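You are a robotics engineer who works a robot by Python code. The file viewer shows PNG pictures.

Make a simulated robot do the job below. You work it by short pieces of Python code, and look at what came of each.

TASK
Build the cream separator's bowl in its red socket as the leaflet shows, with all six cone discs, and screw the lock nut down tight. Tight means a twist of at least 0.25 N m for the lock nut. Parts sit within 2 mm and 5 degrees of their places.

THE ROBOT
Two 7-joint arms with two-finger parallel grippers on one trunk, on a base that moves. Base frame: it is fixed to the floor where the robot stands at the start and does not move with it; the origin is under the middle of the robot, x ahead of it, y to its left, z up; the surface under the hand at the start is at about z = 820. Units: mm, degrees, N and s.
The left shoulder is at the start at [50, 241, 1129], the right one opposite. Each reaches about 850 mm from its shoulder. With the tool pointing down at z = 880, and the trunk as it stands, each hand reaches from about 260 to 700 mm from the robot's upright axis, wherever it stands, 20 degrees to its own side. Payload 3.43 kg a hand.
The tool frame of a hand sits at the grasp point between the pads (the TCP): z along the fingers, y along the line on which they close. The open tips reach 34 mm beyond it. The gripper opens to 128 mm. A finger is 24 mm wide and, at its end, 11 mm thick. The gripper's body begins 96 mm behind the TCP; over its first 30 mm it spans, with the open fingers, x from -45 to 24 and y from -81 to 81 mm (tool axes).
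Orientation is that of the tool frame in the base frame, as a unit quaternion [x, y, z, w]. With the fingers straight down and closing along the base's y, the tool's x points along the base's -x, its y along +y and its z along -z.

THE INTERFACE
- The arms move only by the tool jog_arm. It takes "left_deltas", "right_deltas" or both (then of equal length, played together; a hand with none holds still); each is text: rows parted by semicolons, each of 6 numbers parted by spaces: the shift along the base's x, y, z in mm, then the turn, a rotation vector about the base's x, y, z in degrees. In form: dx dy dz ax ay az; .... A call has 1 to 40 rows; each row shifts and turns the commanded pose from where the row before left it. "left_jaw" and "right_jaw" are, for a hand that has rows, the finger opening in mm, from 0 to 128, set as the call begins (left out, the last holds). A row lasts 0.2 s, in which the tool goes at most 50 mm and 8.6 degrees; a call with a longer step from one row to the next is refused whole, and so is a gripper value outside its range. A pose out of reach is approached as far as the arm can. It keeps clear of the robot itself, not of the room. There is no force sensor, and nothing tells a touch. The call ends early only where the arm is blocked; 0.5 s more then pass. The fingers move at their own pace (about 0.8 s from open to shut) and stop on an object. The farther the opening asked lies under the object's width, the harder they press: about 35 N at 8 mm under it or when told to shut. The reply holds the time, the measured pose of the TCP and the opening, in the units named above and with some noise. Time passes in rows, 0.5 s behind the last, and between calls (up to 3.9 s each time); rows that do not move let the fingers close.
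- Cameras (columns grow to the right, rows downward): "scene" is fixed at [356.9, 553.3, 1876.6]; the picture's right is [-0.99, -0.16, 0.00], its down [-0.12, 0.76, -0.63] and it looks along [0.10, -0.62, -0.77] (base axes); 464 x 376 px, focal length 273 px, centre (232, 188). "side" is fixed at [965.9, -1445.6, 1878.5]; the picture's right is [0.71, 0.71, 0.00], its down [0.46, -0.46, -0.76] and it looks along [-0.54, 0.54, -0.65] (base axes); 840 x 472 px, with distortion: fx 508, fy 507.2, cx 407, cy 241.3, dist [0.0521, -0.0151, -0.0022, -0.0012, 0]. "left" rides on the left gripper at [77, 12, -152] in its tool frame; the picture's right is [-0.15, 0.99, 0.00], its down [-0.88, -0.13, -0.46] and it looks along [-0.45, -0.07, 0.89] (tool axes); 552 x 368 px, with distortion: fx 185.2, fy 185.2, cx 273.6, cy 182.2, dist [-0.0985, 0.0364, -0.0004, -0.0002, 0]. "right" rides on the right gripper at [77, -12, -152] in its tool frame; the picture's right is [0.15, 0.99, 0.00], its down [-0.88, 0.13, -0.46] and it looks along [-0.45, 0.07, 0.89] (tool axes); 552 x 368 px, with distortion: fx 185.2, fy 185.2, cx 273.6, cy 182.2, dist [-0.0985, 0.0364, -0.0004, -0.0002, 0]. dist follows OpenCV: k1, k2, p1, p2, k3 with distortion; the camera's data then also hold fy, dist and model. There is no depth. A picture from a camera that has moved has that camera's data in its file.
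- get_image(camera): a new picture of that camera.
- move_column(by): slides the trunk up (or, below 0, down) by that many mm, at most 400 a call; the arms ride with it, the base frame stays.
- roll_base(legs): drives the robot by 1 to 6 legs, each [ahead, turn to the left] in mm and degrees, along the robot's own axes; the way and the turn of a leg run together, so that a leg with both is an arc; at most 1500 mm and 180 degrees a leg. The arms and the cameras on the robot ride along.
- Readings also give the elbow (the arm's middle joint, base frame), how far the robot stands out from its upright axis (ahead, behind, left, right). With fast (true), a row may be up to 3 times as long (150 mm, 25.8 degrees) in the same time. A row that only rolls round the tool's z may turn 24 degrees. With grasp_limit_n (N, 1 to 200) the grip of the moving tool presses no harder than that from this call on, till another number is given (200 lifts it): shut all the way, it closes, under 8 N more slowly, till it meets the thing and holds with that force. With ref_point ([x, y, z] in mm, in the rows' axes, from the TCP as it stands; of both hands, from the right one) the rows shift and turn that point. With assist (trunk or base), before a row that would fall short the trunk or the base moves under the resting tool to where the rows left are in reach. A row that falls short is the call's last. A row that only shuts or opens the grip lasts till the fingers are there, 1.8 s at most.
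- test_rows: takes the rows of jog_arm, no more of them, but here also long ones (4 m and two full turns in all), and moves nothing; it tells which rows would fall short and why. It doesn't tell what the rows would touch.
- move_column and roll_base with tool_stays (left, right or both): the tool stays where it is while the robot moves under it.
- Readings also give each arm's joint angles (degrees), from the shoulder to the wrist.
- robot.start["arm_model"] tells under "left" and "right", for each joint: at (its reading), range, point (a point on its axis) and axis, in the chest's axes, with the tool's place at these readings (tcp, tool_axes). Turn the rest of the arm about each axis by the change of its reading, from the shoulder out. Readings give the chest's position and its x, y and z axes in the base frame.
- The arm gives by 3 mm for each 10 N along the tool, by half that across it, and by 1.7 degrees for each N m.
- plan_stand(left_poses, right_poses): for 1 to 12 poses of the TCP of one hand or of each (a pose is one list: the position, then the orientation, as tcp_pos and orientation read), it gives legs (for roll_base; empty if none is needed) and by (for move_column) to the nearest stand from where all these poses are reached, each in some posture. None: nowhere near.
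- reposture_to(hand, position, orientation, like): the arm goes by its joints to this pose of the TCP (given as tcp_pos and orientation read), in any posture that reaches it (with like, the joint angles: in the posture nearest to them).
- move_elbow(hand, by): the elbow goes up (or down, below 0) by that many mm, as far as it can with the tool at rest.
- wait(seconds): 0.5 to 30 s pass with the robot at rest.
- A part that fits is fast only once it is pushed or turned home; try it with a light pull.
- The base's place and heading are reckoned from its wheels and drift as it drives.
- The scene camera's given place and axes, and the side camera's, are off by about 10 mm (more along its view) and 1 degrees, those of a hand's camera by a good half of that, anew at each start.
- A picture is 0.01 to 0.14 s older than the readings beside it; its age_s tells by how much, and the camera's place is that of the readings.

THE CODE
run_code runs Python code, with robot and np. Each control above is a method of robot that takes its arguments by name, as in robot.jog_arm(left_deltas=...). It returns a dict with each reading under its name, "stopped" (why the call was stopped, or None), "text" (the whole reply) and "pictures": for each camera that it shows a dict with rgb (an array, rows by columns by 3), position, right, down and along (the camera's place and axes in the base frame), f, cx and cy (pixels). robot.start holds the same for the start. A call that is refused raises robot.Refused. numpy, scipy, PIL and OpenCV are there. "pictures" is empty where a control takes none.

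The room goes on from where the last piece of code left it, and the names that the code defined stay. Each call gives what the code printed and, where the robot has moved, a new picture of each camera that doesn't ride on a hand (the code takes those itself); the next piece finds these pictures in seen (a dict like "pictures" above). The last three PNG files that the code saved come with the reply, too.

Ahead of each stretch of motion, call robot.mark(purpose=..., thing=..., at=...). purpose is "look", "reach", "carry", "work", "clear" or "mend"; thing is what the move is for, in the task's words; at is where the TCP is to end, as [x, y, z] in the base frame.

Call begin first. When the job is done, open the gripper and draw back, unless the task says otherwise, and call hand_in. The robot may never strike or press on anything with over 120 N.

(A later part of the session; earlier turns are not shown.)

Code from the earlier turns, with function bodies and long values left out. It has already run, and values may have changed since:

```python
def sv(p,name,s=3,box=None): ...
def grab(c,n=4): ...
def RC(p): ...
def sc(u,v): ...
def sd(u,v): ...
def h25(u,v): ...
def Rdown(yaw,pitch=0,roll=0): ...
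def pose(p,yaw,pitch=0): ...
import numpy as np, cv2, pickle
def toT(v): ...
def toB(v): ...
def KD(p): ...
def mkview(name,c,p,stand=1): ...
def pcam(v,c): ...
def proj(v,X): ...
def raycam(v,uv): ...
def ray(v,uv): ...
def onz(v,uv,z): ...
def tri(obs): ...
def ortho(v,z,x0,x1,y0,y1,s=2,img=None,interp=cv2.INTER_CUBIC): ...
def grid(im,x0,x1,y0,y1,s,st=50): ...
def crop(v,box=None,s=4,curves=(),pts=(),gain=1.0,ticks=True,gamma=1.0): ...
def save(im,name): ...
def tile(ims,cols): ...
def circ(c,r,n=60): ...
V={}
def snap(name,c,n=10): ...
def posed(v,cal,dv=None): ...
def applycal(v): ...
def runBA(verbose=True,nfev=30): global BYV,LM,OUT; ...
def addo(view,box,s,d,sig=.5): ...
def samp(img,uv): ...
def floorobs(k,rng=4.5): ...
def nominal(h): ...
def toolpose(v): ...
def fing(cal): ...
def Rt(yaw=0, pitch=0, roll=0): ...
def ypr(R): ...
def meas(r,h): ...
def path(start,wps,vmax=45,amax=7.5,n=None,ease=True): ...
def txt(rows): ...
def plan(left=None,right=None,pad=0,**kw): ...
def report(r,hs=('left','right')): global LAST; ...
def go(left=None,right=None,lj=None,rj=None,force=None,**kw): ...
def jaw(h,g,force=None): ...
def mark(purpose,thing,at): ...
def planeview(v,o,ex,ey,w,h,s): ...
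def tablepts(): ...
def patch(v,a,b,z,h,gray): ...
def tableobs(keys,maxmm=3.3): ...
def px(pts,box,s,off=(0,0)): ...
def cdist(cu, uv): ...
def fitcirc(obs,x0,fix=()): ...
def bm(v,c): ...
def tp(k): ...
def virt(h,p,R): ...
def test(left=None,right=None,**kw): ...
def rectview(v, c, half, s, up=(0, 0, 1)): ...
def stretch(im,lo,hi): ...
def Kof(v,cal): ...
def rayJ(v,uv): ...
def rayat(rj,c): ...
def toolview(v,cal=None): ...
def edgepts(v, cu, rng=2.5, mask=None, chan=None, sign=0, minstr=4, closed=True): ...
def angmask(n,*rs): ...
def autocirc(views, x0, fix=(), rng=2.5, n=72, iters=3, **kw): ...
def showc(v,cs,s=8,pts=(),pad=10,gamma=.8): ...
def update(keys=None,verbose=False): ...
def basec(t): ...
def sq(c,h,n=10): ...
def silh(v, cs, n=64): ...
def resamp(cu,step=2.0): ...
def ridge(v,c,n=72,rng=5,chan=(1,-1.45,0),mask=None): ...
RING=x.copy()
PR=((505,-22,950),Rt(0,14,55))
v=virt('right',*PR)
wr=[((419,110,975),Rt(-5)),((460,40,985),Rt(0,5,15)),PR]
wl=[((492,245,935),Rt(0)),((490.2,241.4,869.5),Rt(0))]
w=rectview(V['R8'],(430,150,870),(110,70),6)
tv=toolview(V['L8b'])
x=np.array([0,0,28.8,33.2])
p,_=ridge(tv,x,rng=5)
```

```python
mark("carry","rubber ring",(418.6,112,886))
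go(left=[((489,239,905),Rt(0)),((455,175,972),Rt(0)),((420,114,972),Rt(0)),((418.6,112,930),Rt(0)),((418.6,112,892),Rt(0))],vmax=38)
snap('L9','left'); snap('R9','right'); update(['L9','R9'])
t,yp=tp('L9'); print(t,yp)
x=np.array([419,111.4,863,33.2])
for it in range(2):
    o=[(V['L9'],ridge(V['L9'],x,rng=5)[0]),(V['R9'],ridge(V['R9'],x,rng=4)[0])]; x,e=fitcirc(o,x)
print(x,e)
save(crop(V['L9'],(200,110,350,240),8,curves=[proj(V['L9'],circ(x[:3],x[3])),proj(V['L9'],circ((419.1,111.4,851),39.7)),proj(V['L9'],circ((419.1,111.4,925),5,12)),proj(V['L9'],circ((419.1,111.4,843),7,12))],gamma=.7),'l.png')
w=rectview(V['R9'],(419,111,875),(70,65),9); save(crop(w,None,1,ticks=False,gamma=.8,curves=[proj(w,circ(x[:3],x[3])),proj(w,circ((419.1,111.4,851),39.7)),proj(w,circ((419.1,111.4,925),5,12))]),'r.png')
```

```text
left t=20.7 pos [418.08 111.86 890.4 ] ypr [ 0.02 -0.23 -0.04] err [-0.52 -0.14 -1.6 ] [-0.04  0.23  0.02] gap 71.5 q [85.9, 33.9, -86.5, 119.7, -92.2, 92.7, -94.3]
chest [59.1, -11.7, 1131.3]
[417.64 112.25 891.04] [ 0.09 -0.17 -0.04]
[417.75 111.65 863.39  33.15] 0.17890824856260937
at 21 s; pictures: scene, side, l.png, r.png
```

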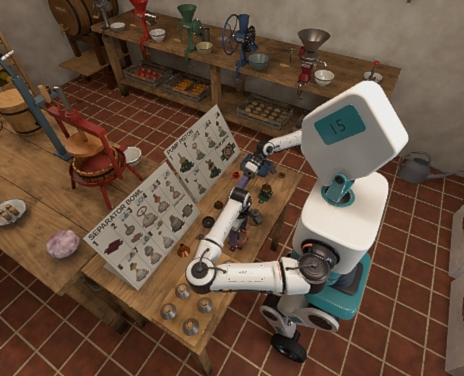

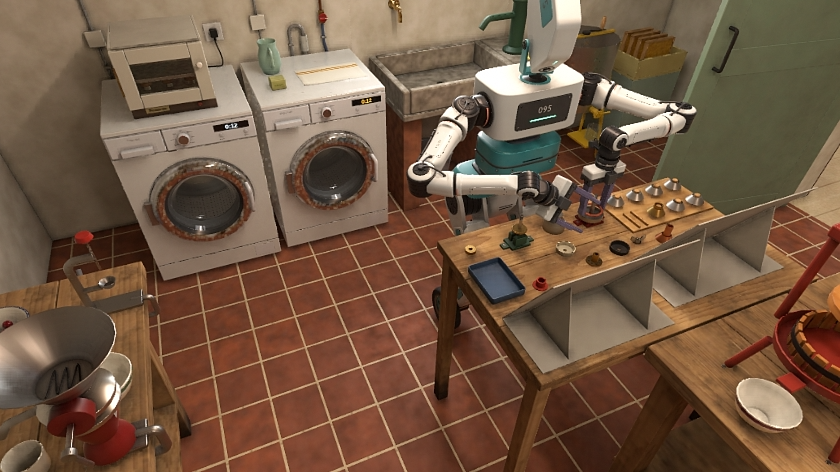

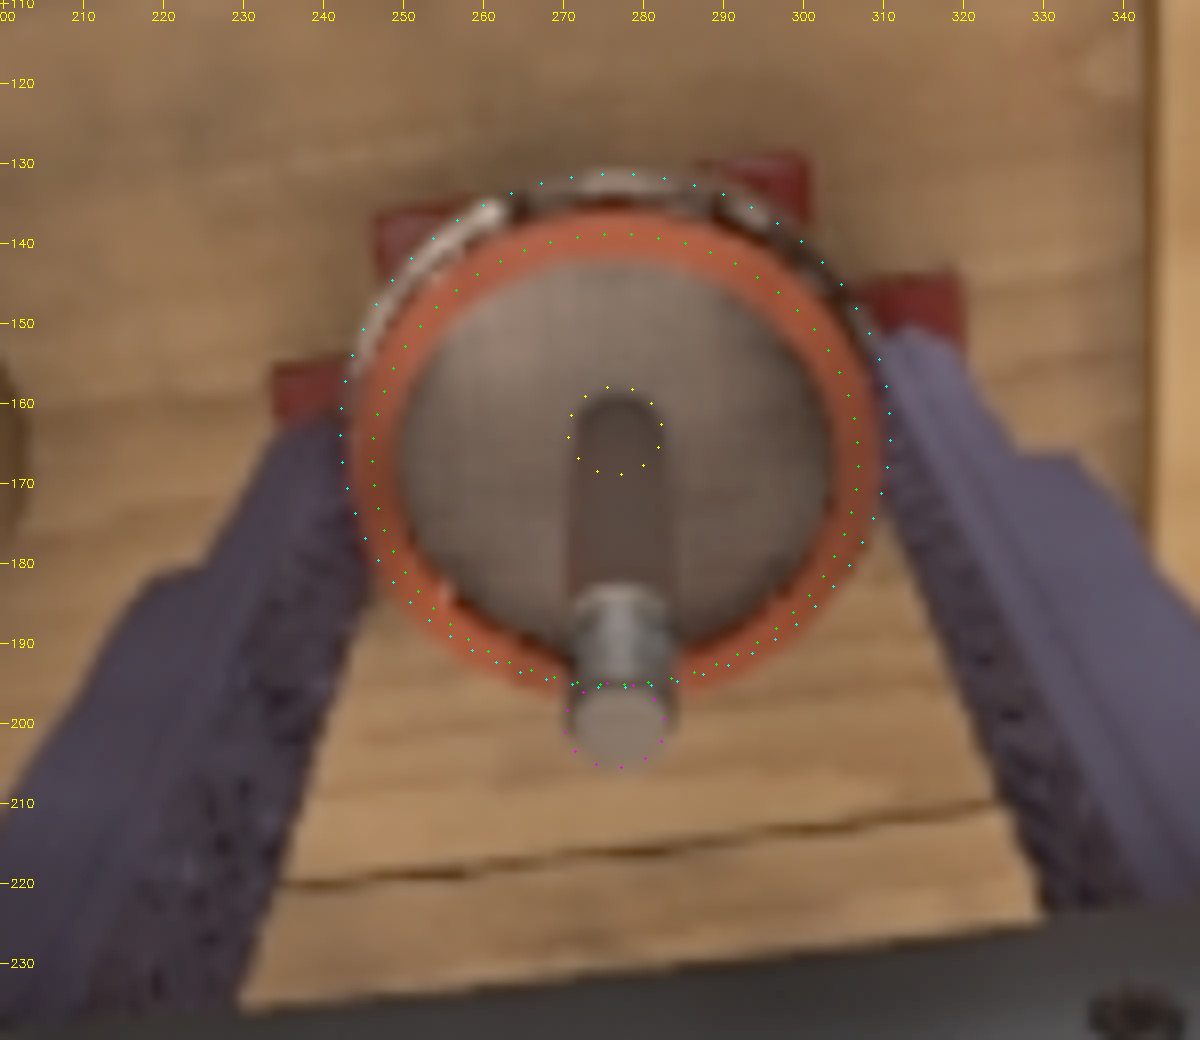

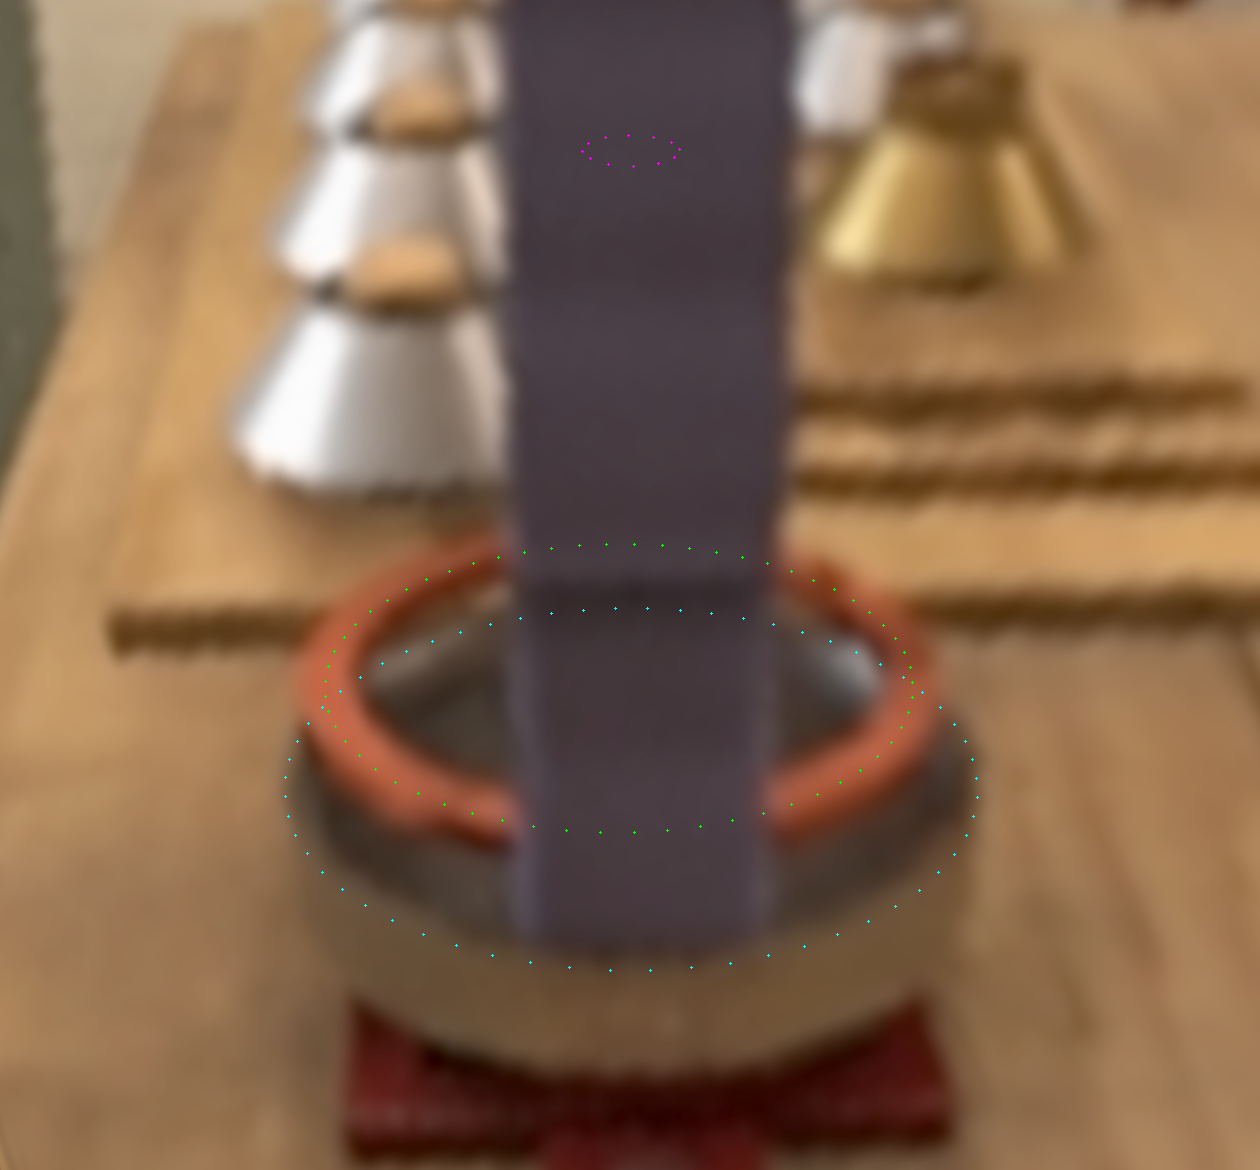

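```python
go(left=[((420.0,112,887),Rt(0))])
snap('L10b','left'); 
x=np.array([419,111.4,858.4,33.2]); print(fitcirc([(V['L10b'],ridge(V['L10b'],x,rng=5)[0])],x,fix=(2,)), tp('L10b'))
mark("clear","rubber ring",(420,112,975))
jaw('left',80)
snap('L10','left'); snap('R10','right'); update(['L10','R10'])
x=np.array([419,111.4,847,33.2])
for it in range(2):
    o=[(V['L10'],ridge(V['L10'],x,rng=5)[0]),(V['R10'],ridge(V['R10'],x,rng=4,mask=angmask(72,(20,160)))[0])]; x,e=fitcirc(o,x)
print(x,e)
save(crop(V['L10'],(200,110,350,240),8,curves=[proj(V['L10'],circ(x[:3],x[3])),proj(V['L10'],circ((419.1,111.4,851),39.7)),proj(V['L10'],circ((419.1,111.4,925),5,12))],gamma=.7),'l.png')
w=rectview(V['R10'],(419,111,875),(70,65),9); save(crop(w,None,1,ticks=False,gamma=.8,curves=[proj(w,circ(x[:3],x[3])),proj(w,circ((419.1,111.4,851),39.7))]),'r.png')
```

```text
left t=21.3 pos [420.25 111.51 887.2 ] ypr [ 0.02 -0.09 -0.13] err [ 0.25 -0.49  0.2 ] [-0.13  0.09  0.02] gap 71.5 q [85.4, 34.0, -86.9, 119.4, -93.0, 92.3, -94.7]
chest [59.0, -11.7, 1131.3]
(array([418.06, 111.65, 858.4 ,  33.22]), np.float64(0.1316329144666611)) (array([417.74, 112.45, 886.54]), array([ 0.09, -0.14, -0.13]))
left t=22.0 pos [420.25 111.51 887.1 ] ypr [ 0.02 -0.09 -0.13] err [ 0.25 -0.49  0.1 ] [-0.13  0.09  0.02] gap 80.3 q [85.4, 34.0, -86.9, 119.4, -93.0, 92.3, -94.7]
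chest [59.1, -11.7, 1131.3]
[419.97 111.48 846.    33.77] 0.21459027225042035
at 22 s; pictures: scene, side, l.png, r.png
```

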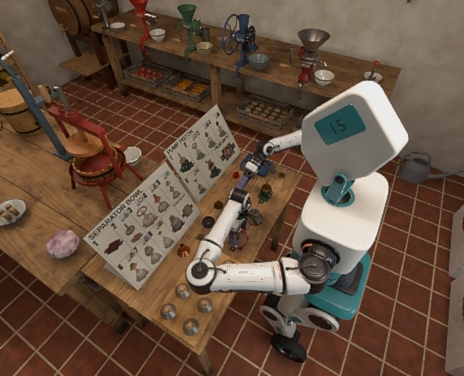

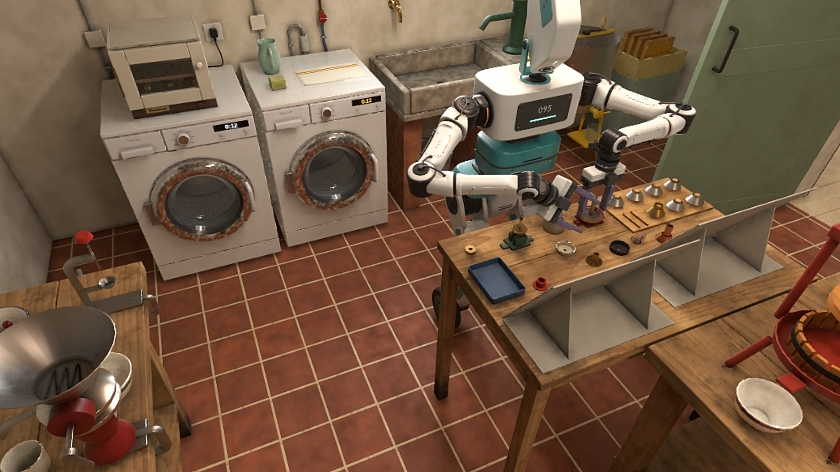

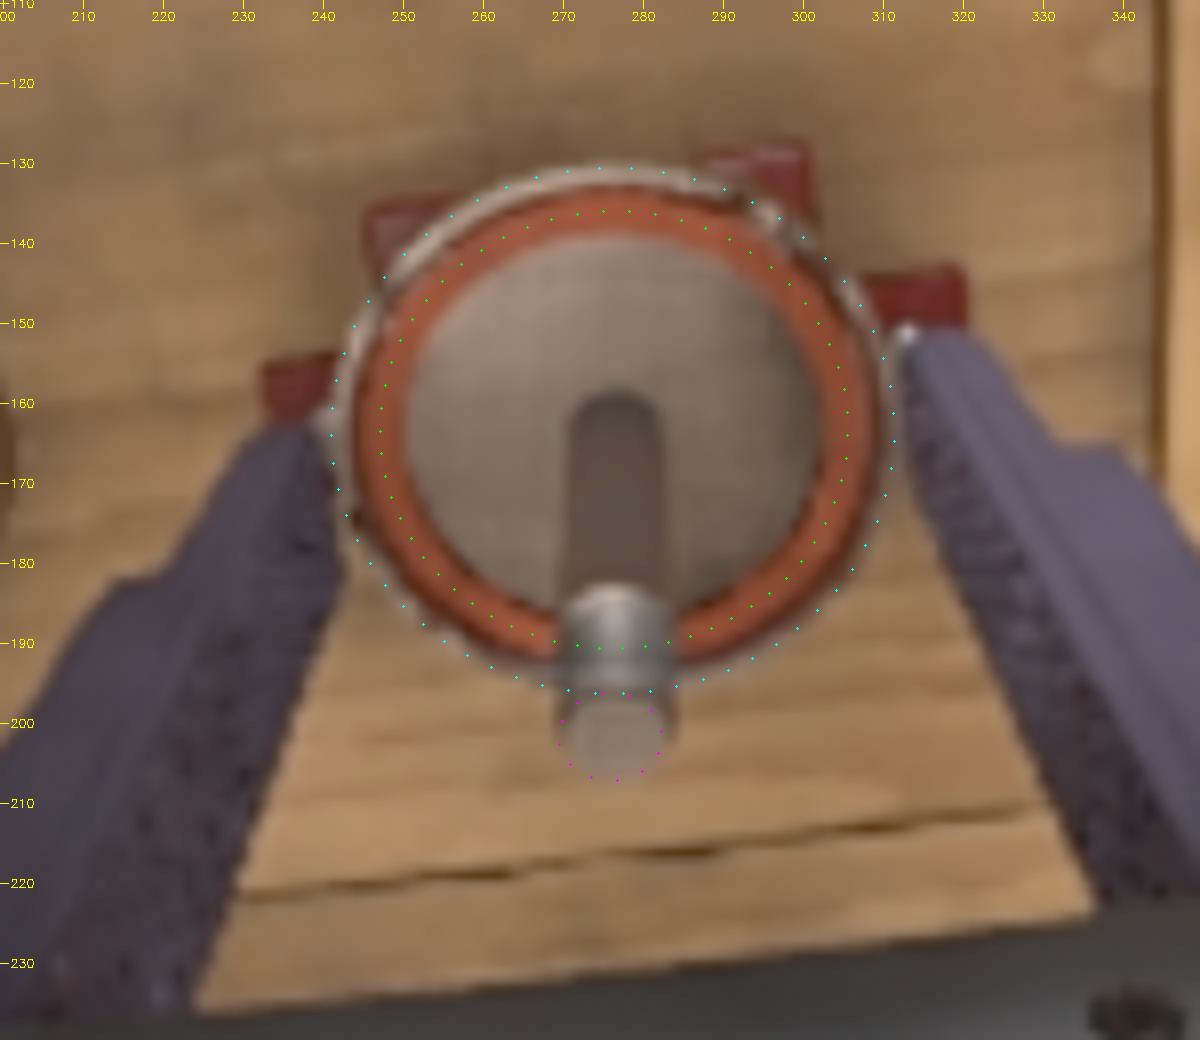

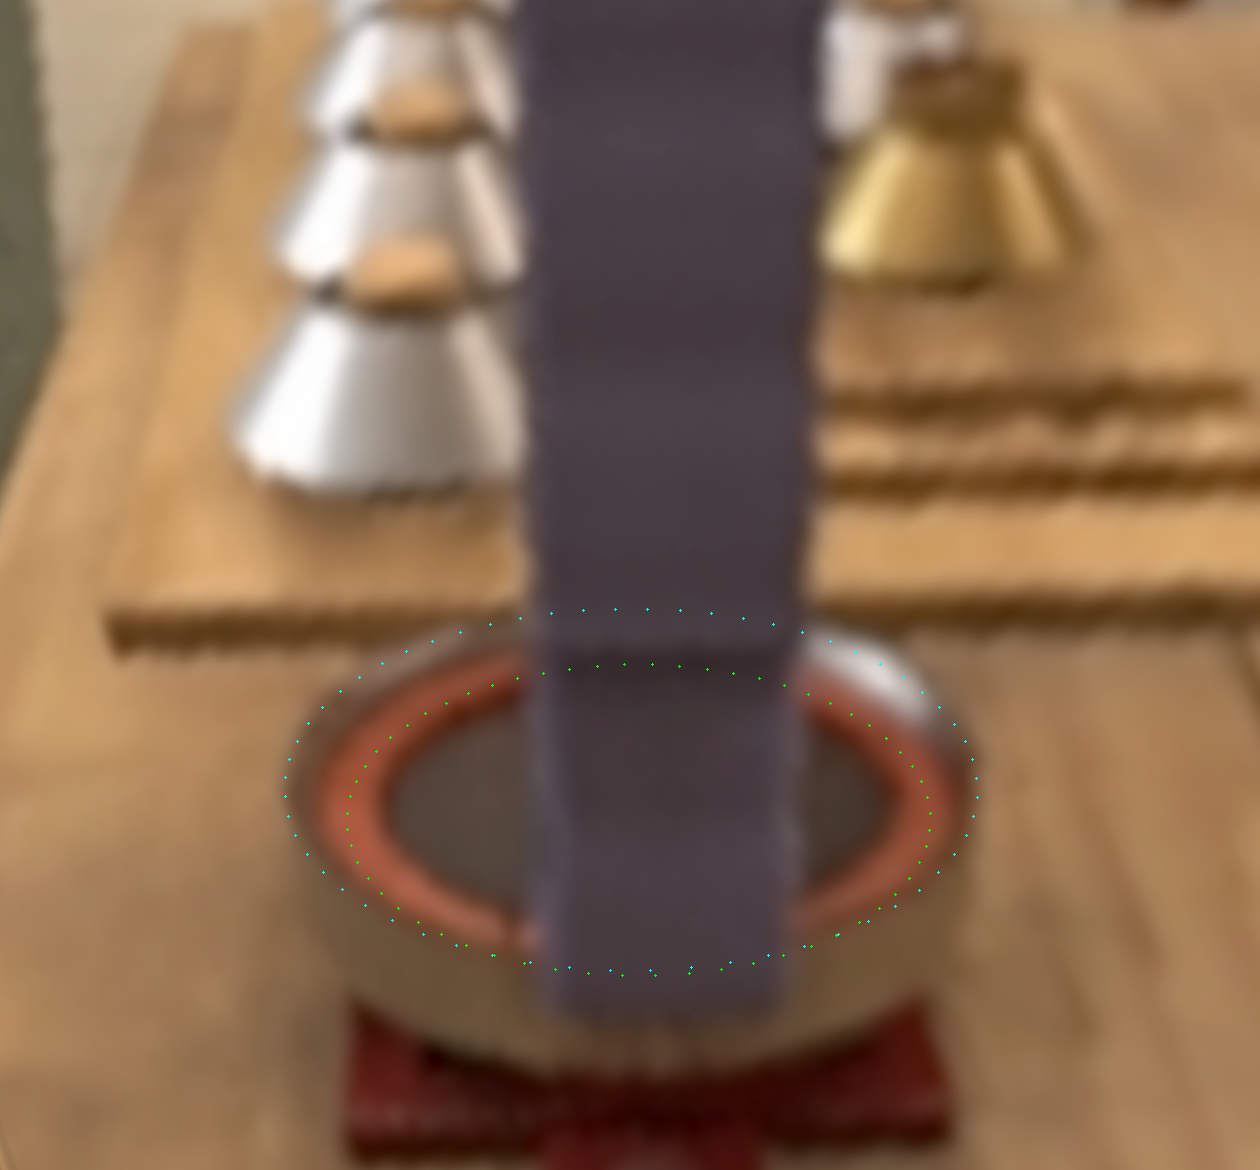

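```python
def vis(k,c,m=15):
    v=V[k]; cc=(np.array(c)-v['t'])@v['R'].T
    if cc[2]<50 or np.hypot(cc[0],cc[1])/cc[2]>1.7: return False
    u=proj(v,c); H,W=v['rgb'].shape[:2]; return m<u[0]<W-m and m<u[1]<H-m
def rv(k,c,half,s,cs=(),gamma=.8,label=True,pts=()):
    v=V[k] if isinstance(k,str) else k
    d=np.array(c,float)-v['t']; up=(0,0,1) 
    w=rectview(v,c,half,s,up); im=crop(w,None,1,ticks=False,gamma=gamma,curves=[proj(w,circ(q[:3],q[3],36)) for q in cs],pts=proj(w,pts) if len(pts) else ())
    cv2.putText(im,v['name'],(5,18),0,.6,(255,255,0),1); return im
c=(592.6,269.8,845)
cs=[(592.6,269.8,872.3,10),(592.6,269.8,843,10),(592.6,269.8,819,27)]
save(tile([rv(k,c,(42,42),6,cs) for k in ['R2','R3','R4','R5','L1','L3','R8','L2','side'] if vis(k,c)],3),'o1.png')
c=(389.3,241,848); cs=[(389.3,241,861,10),(389.3,241,858,14),(389.3,241,836,28)]
save(tile([rv(k,c,(42,42),6,cs) for k in ['R1','R4','R5','R7','L3','L8','L9','R8','L10'] if vis(k,c)],3),'o2.png')
```

```text
at 22 s; pictures: o1.png, o2.png
```

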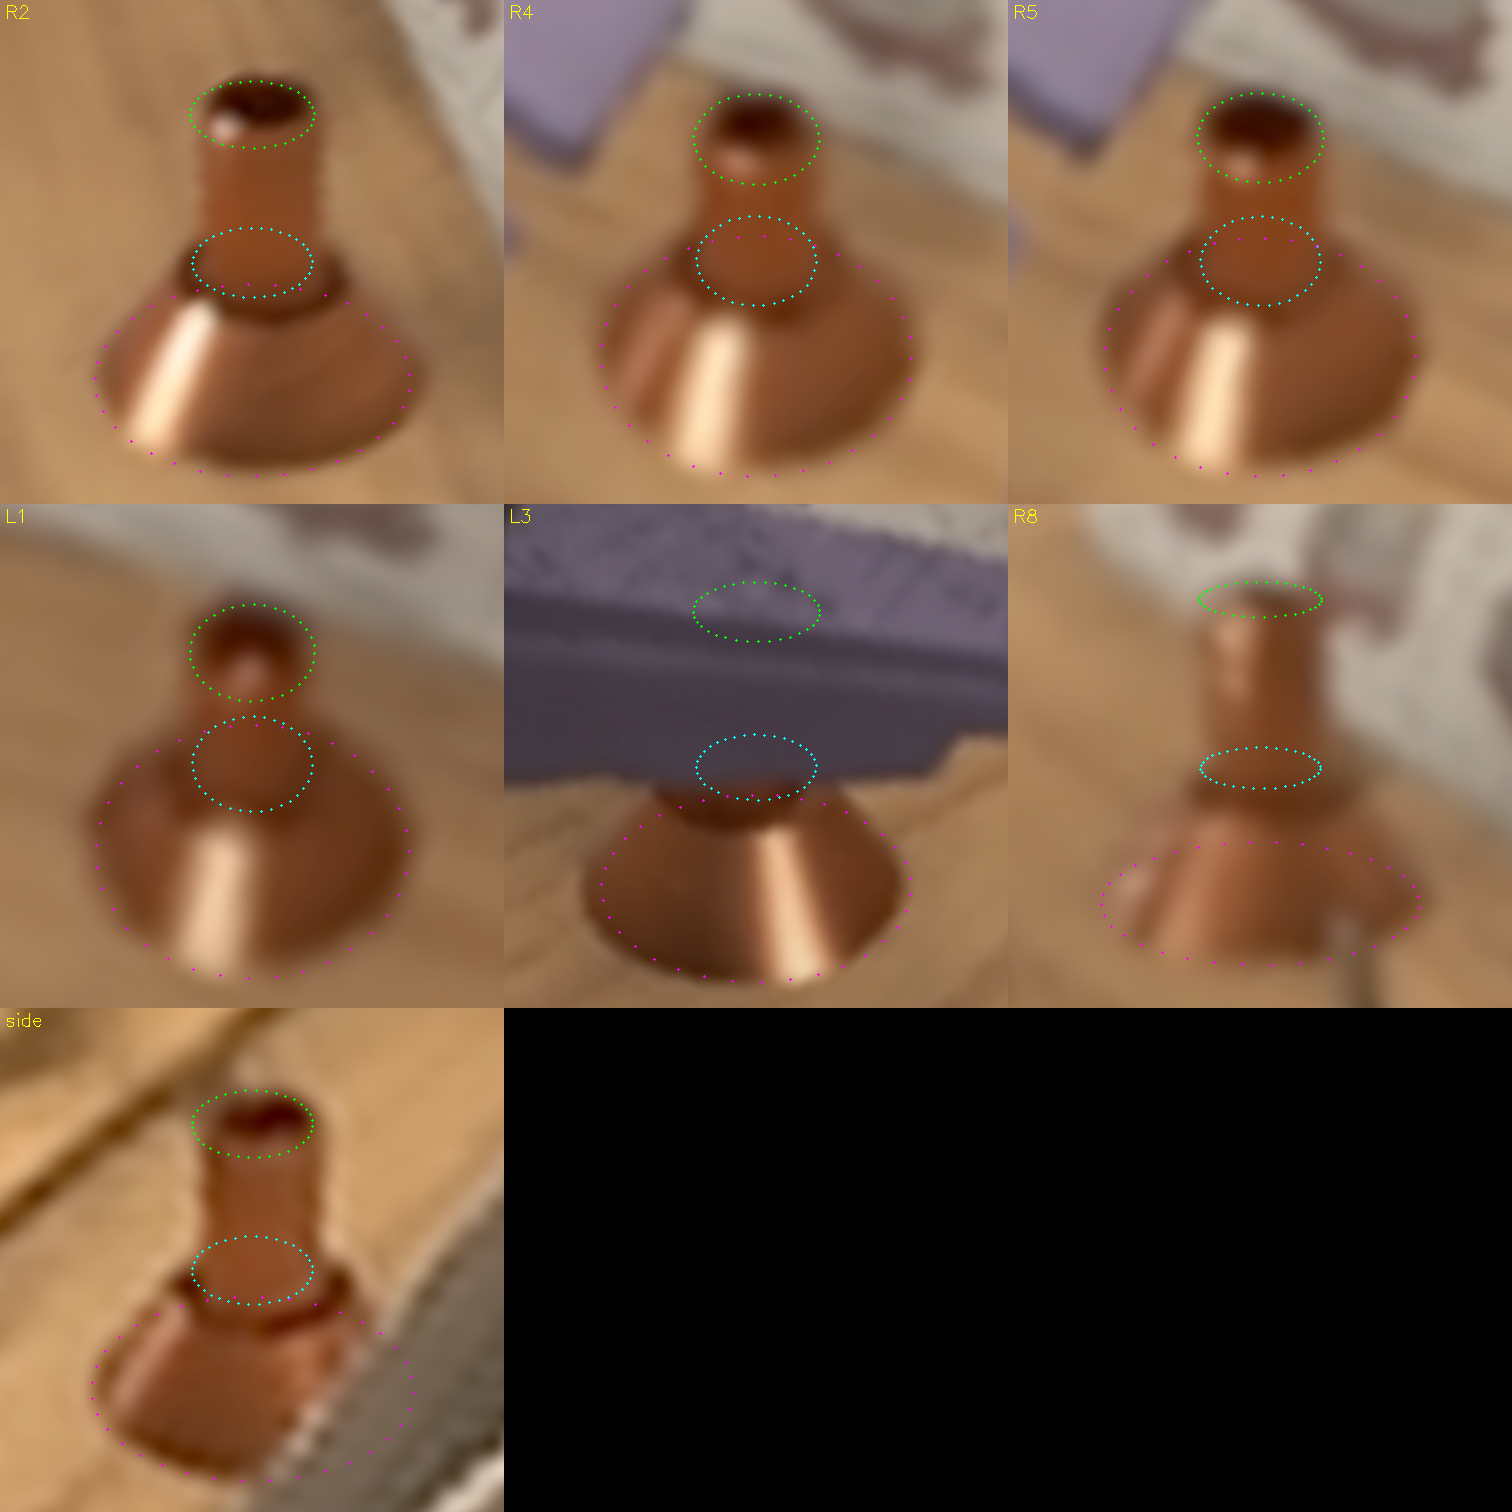

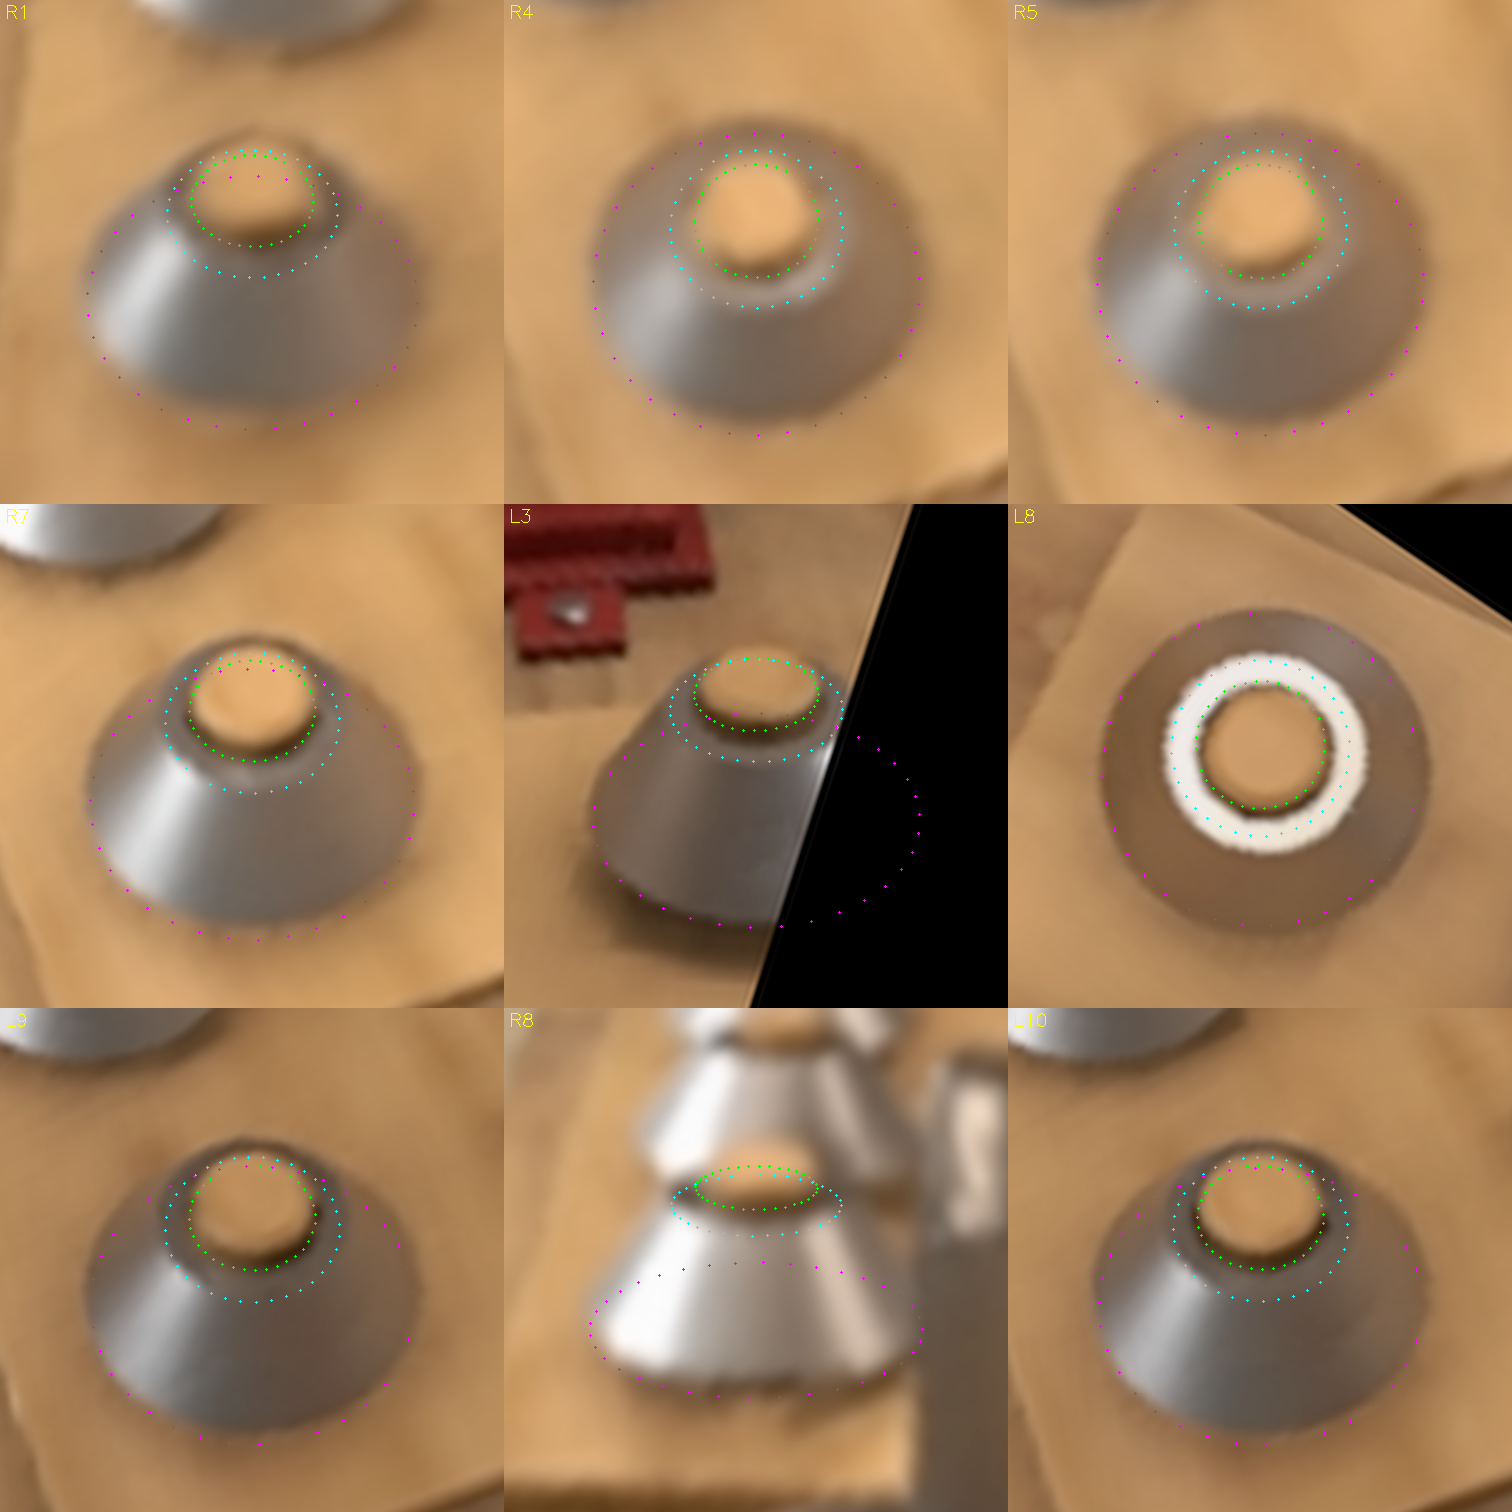

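```python
wl=[((420,112,945),Rt(0)),((455,130,968),Rt(0)),((575,255,945),Rt(0)),((593.6,269.3,912),Rt(0)),((593.6,269.3,880),Rt(0))]
t=test(left=wl,vmax=42)
if 'every row' in t:
    mark("reach","distributor",wl[-1][0])
    go(left=wl,lj=40,vmax=42)
    snap('L11','left'); snap('R11','right'); update(['L11','R11']); print(tp('L11'))
    cs=[(593.8,269.3,872,10.3),(593.8,269.3,841,14.5),(593.8,269.3,820,27.5)]
    save(showc(V['L11'],cs,11,pad=18),'l.png')
    save(rv('R11',(419,111,875),(70,65),8,[(419.1,111.5,851,39.7),(419.1,111.5,925,5),(419.1,111.5,846.5,33.2)]),'r.png')
```

```text
every row is in reach
left t=24.7 pos [592.95 268.53 880.2 ] ypr [ 0.02 -0.    0.  ] err [-0.65 -0.77  0.2 ] [0.   0.   0.02] gap 47.2 q [84.9, 42.2, -85.0, 82.4, -93.9, 91.1, -139.9]
chest [59.1, -10.9, 1131.5]
(array([591.98, 270.02, 879.53]), array([ 0.14,  0.01, -0.02]))
at 25 s; pictures: scene, side, l.png, r.png
```

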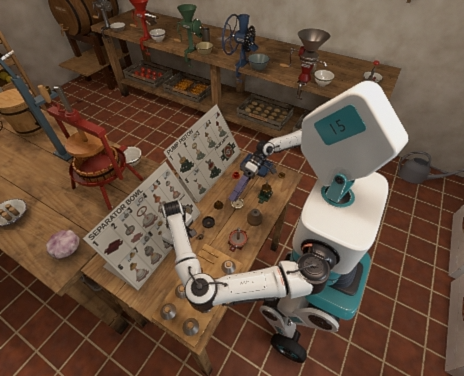

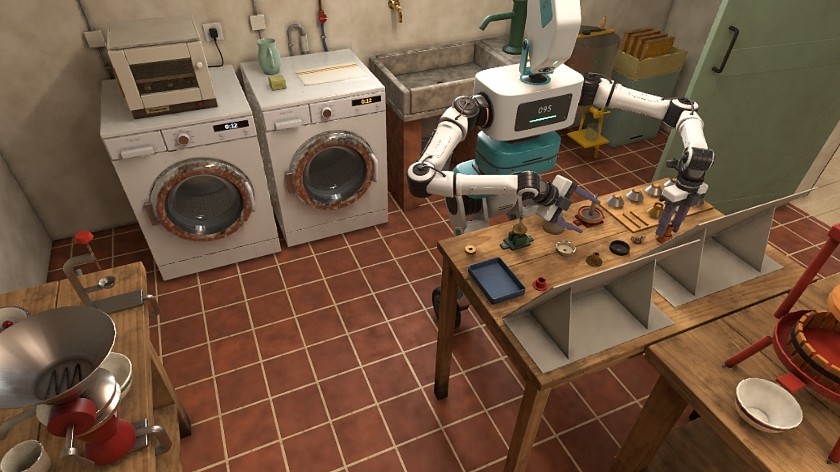

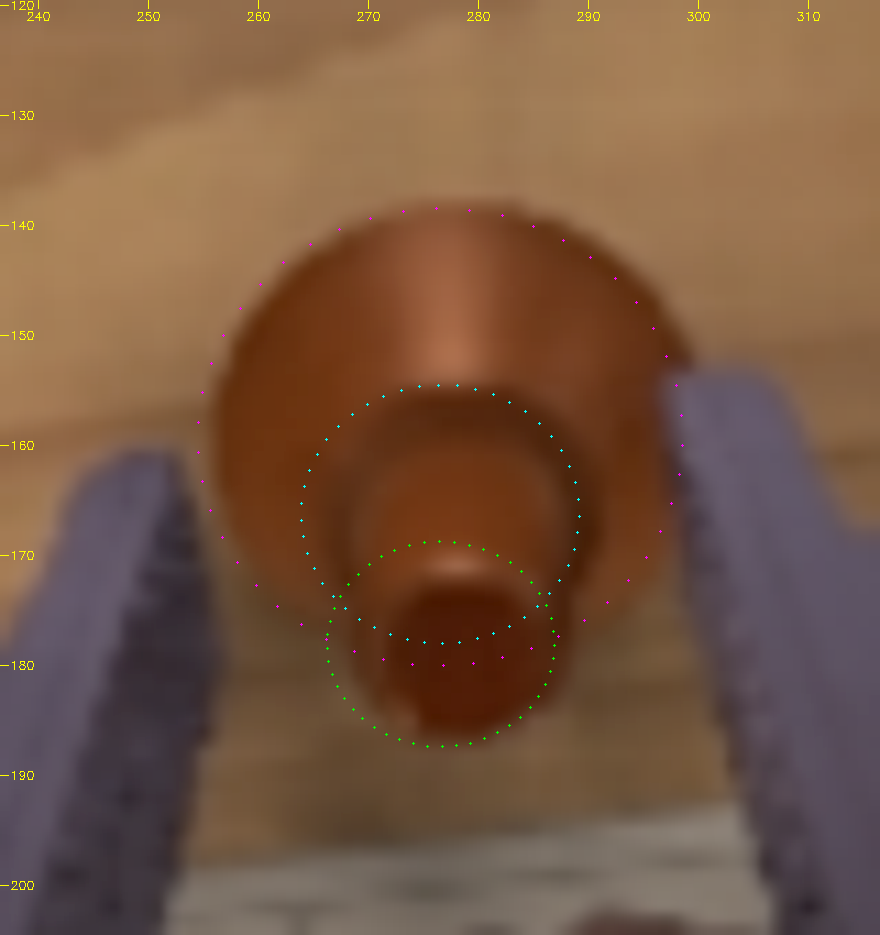

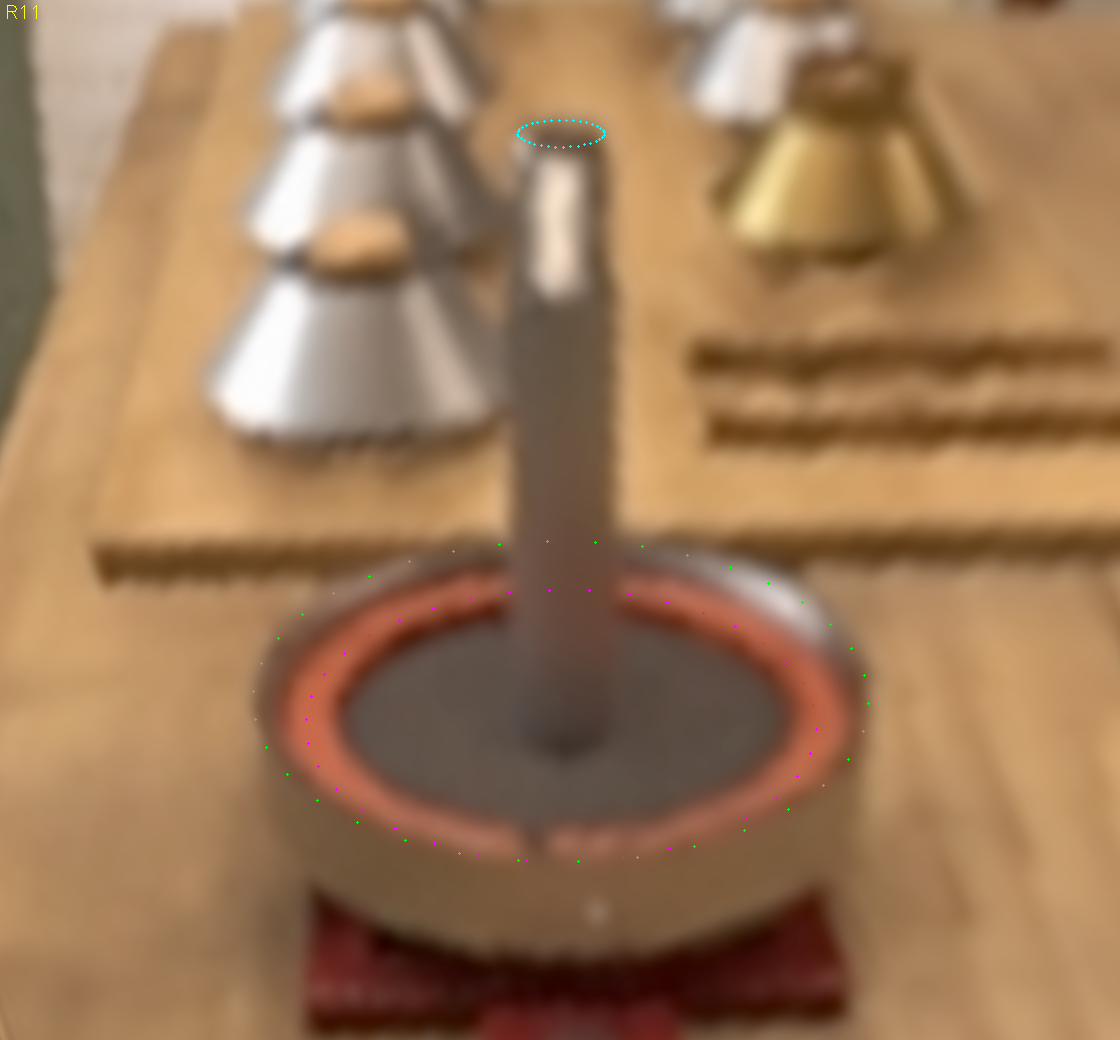

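```python
jaw('left',0,force=25)
snap('L11b','left')
mark("carry","distributor",(418.5,112,904))
go(left=[((590,266,915),Rt(0)),((480,165,997),Rt(0)),((418.5,112,997),Rt(0))],vmax=42)
snap('L12','left'); snap('R12','right'); update(['L12','R12']); t,yp=tp('L12'); print(t,yp)
tv=toolview(V['L12'])
x,e,o=autocirc([(tv,[(-55,55)])],(-1.5,0,59.5,27.5),fix=(2,3)); print(x,e)
cs=[(x[0],x[1],7.5,10.3),(x[0],x[1],7.5,7.5),(x[0],x[1],38.5,14.5),x]
save(showc(tv,cs,11,pad=18),'l.png')
save(rv('R12',(419,111,935),(50,55),9,[(419.1,111.5,925,5),(t[0]-x[0],t[1]+x[1],t[2]-59.5,27.5),(t[0]-x[0],t[1]+x[1],t[2]-38.5,14.5)]),'r.png')
```

```text
left t=25.9 pos [592.86 268.49 880.2 ] ypr [ 0.15 -0.    0.  ] err [-0.74 -0.81  0.2 ] [0.   0.   0.15] gap 20.0 q [84.9, 42.3, -85.0, 82.5, -94.0, 91.0, -139.8]
chest [59.1, -10.9, 1131.5]
left t=27.9 pos [417.82 111.43 996.3 ] ypr [0.13 0.23 0.04] err [-0.68 -0.57 -0.7 ] [ 0.04 -0.23  0.13] gap 19.8 q [98.7, 32.7, -78.9, 116.4, -76.3, 100.7, -94.2]
chest [59.5, -11.7, 1127.7]
[416.68 112.94 997.1 ] [0.17 0.13 0.02]
[-1.42 -0.52 59.5  27.5 ] 0.3228564653058612
at 28 s; pictures: scene, side, l.png, r.png
```

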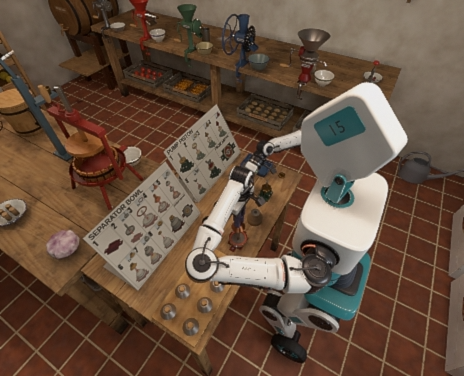

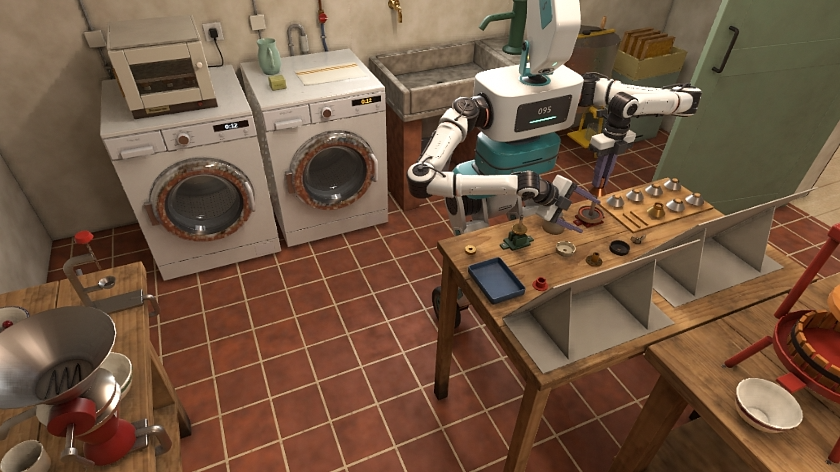

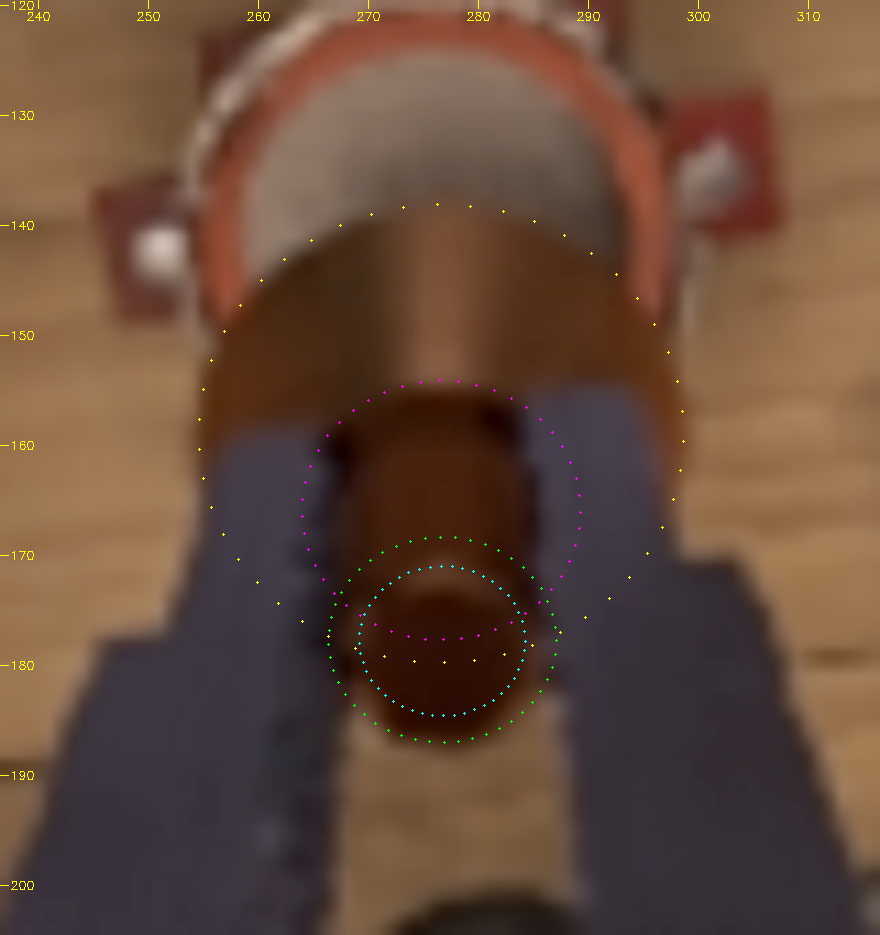

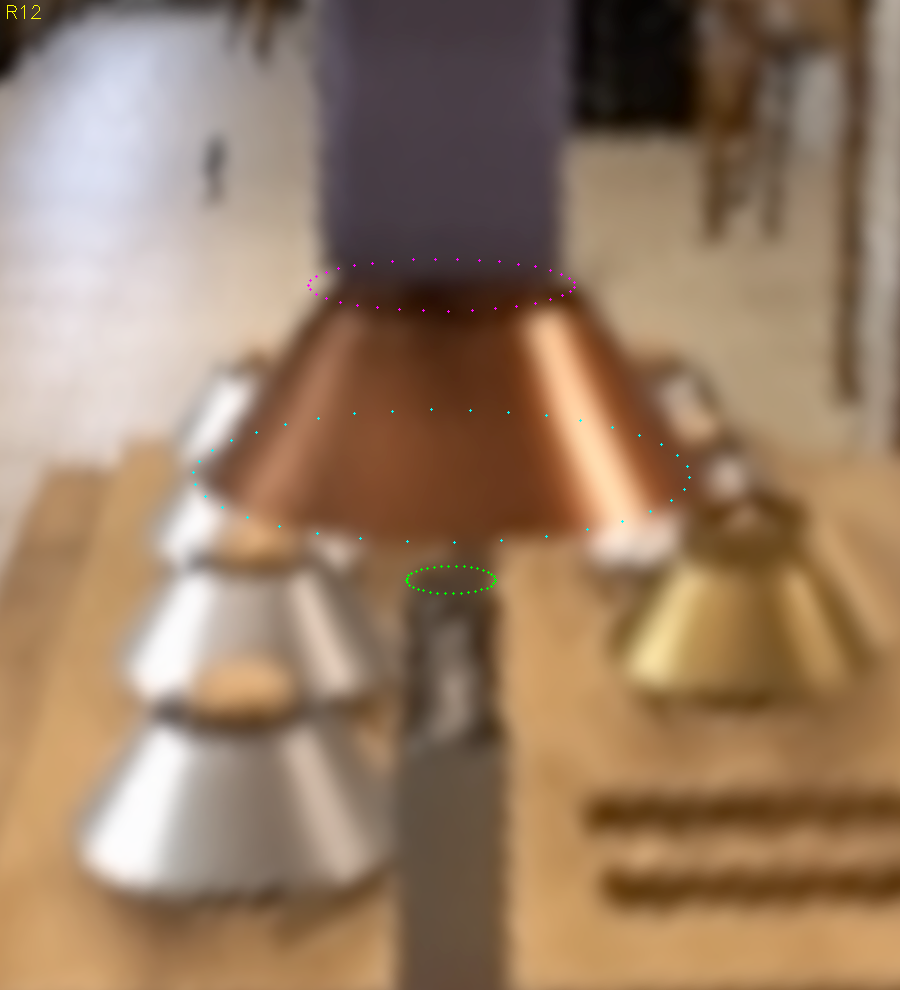

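```python
go(left=[((418.5,111.4,985),Rt(0)),((418.5,111.4,903),Rt(0))],vmax=14)
snap('L13','left'); snap('R13','right'); update(['L13','R13']); t,yp=tp('L13'); print(t,yp)
tv=toolview(V['L13'])
save(showc(tv,cs,9,pad=24),'l.png')
save(rv('R13',(419,111,875),(60,65),8,[(419.1,111.5,851,39.7),(t[0]-x[0],t[1]+x[1],t[2]-59.5,27.5),(t[0]-x[0],t[1]+x[1],t[2]-38.5,14.5)]),'r.png')
```

```text
left t=29.9 pos [418.23 112.02 902.1 ] ypr [0.27 0.23 0.04] err [-0.27  0.62 -0.9 ] [ 0.04 -0.23  0.27] gap 19.8 q [88.6, 33.9, -86.3, 119.9, -89.6, 93.1, -93.9]
chest [59.4, -11.7, 1127.8]
[416.95 112.46 903.03] [0.18 0.1  0.01]
at 30 s; pictures: scene, side, l.png, r.png
```

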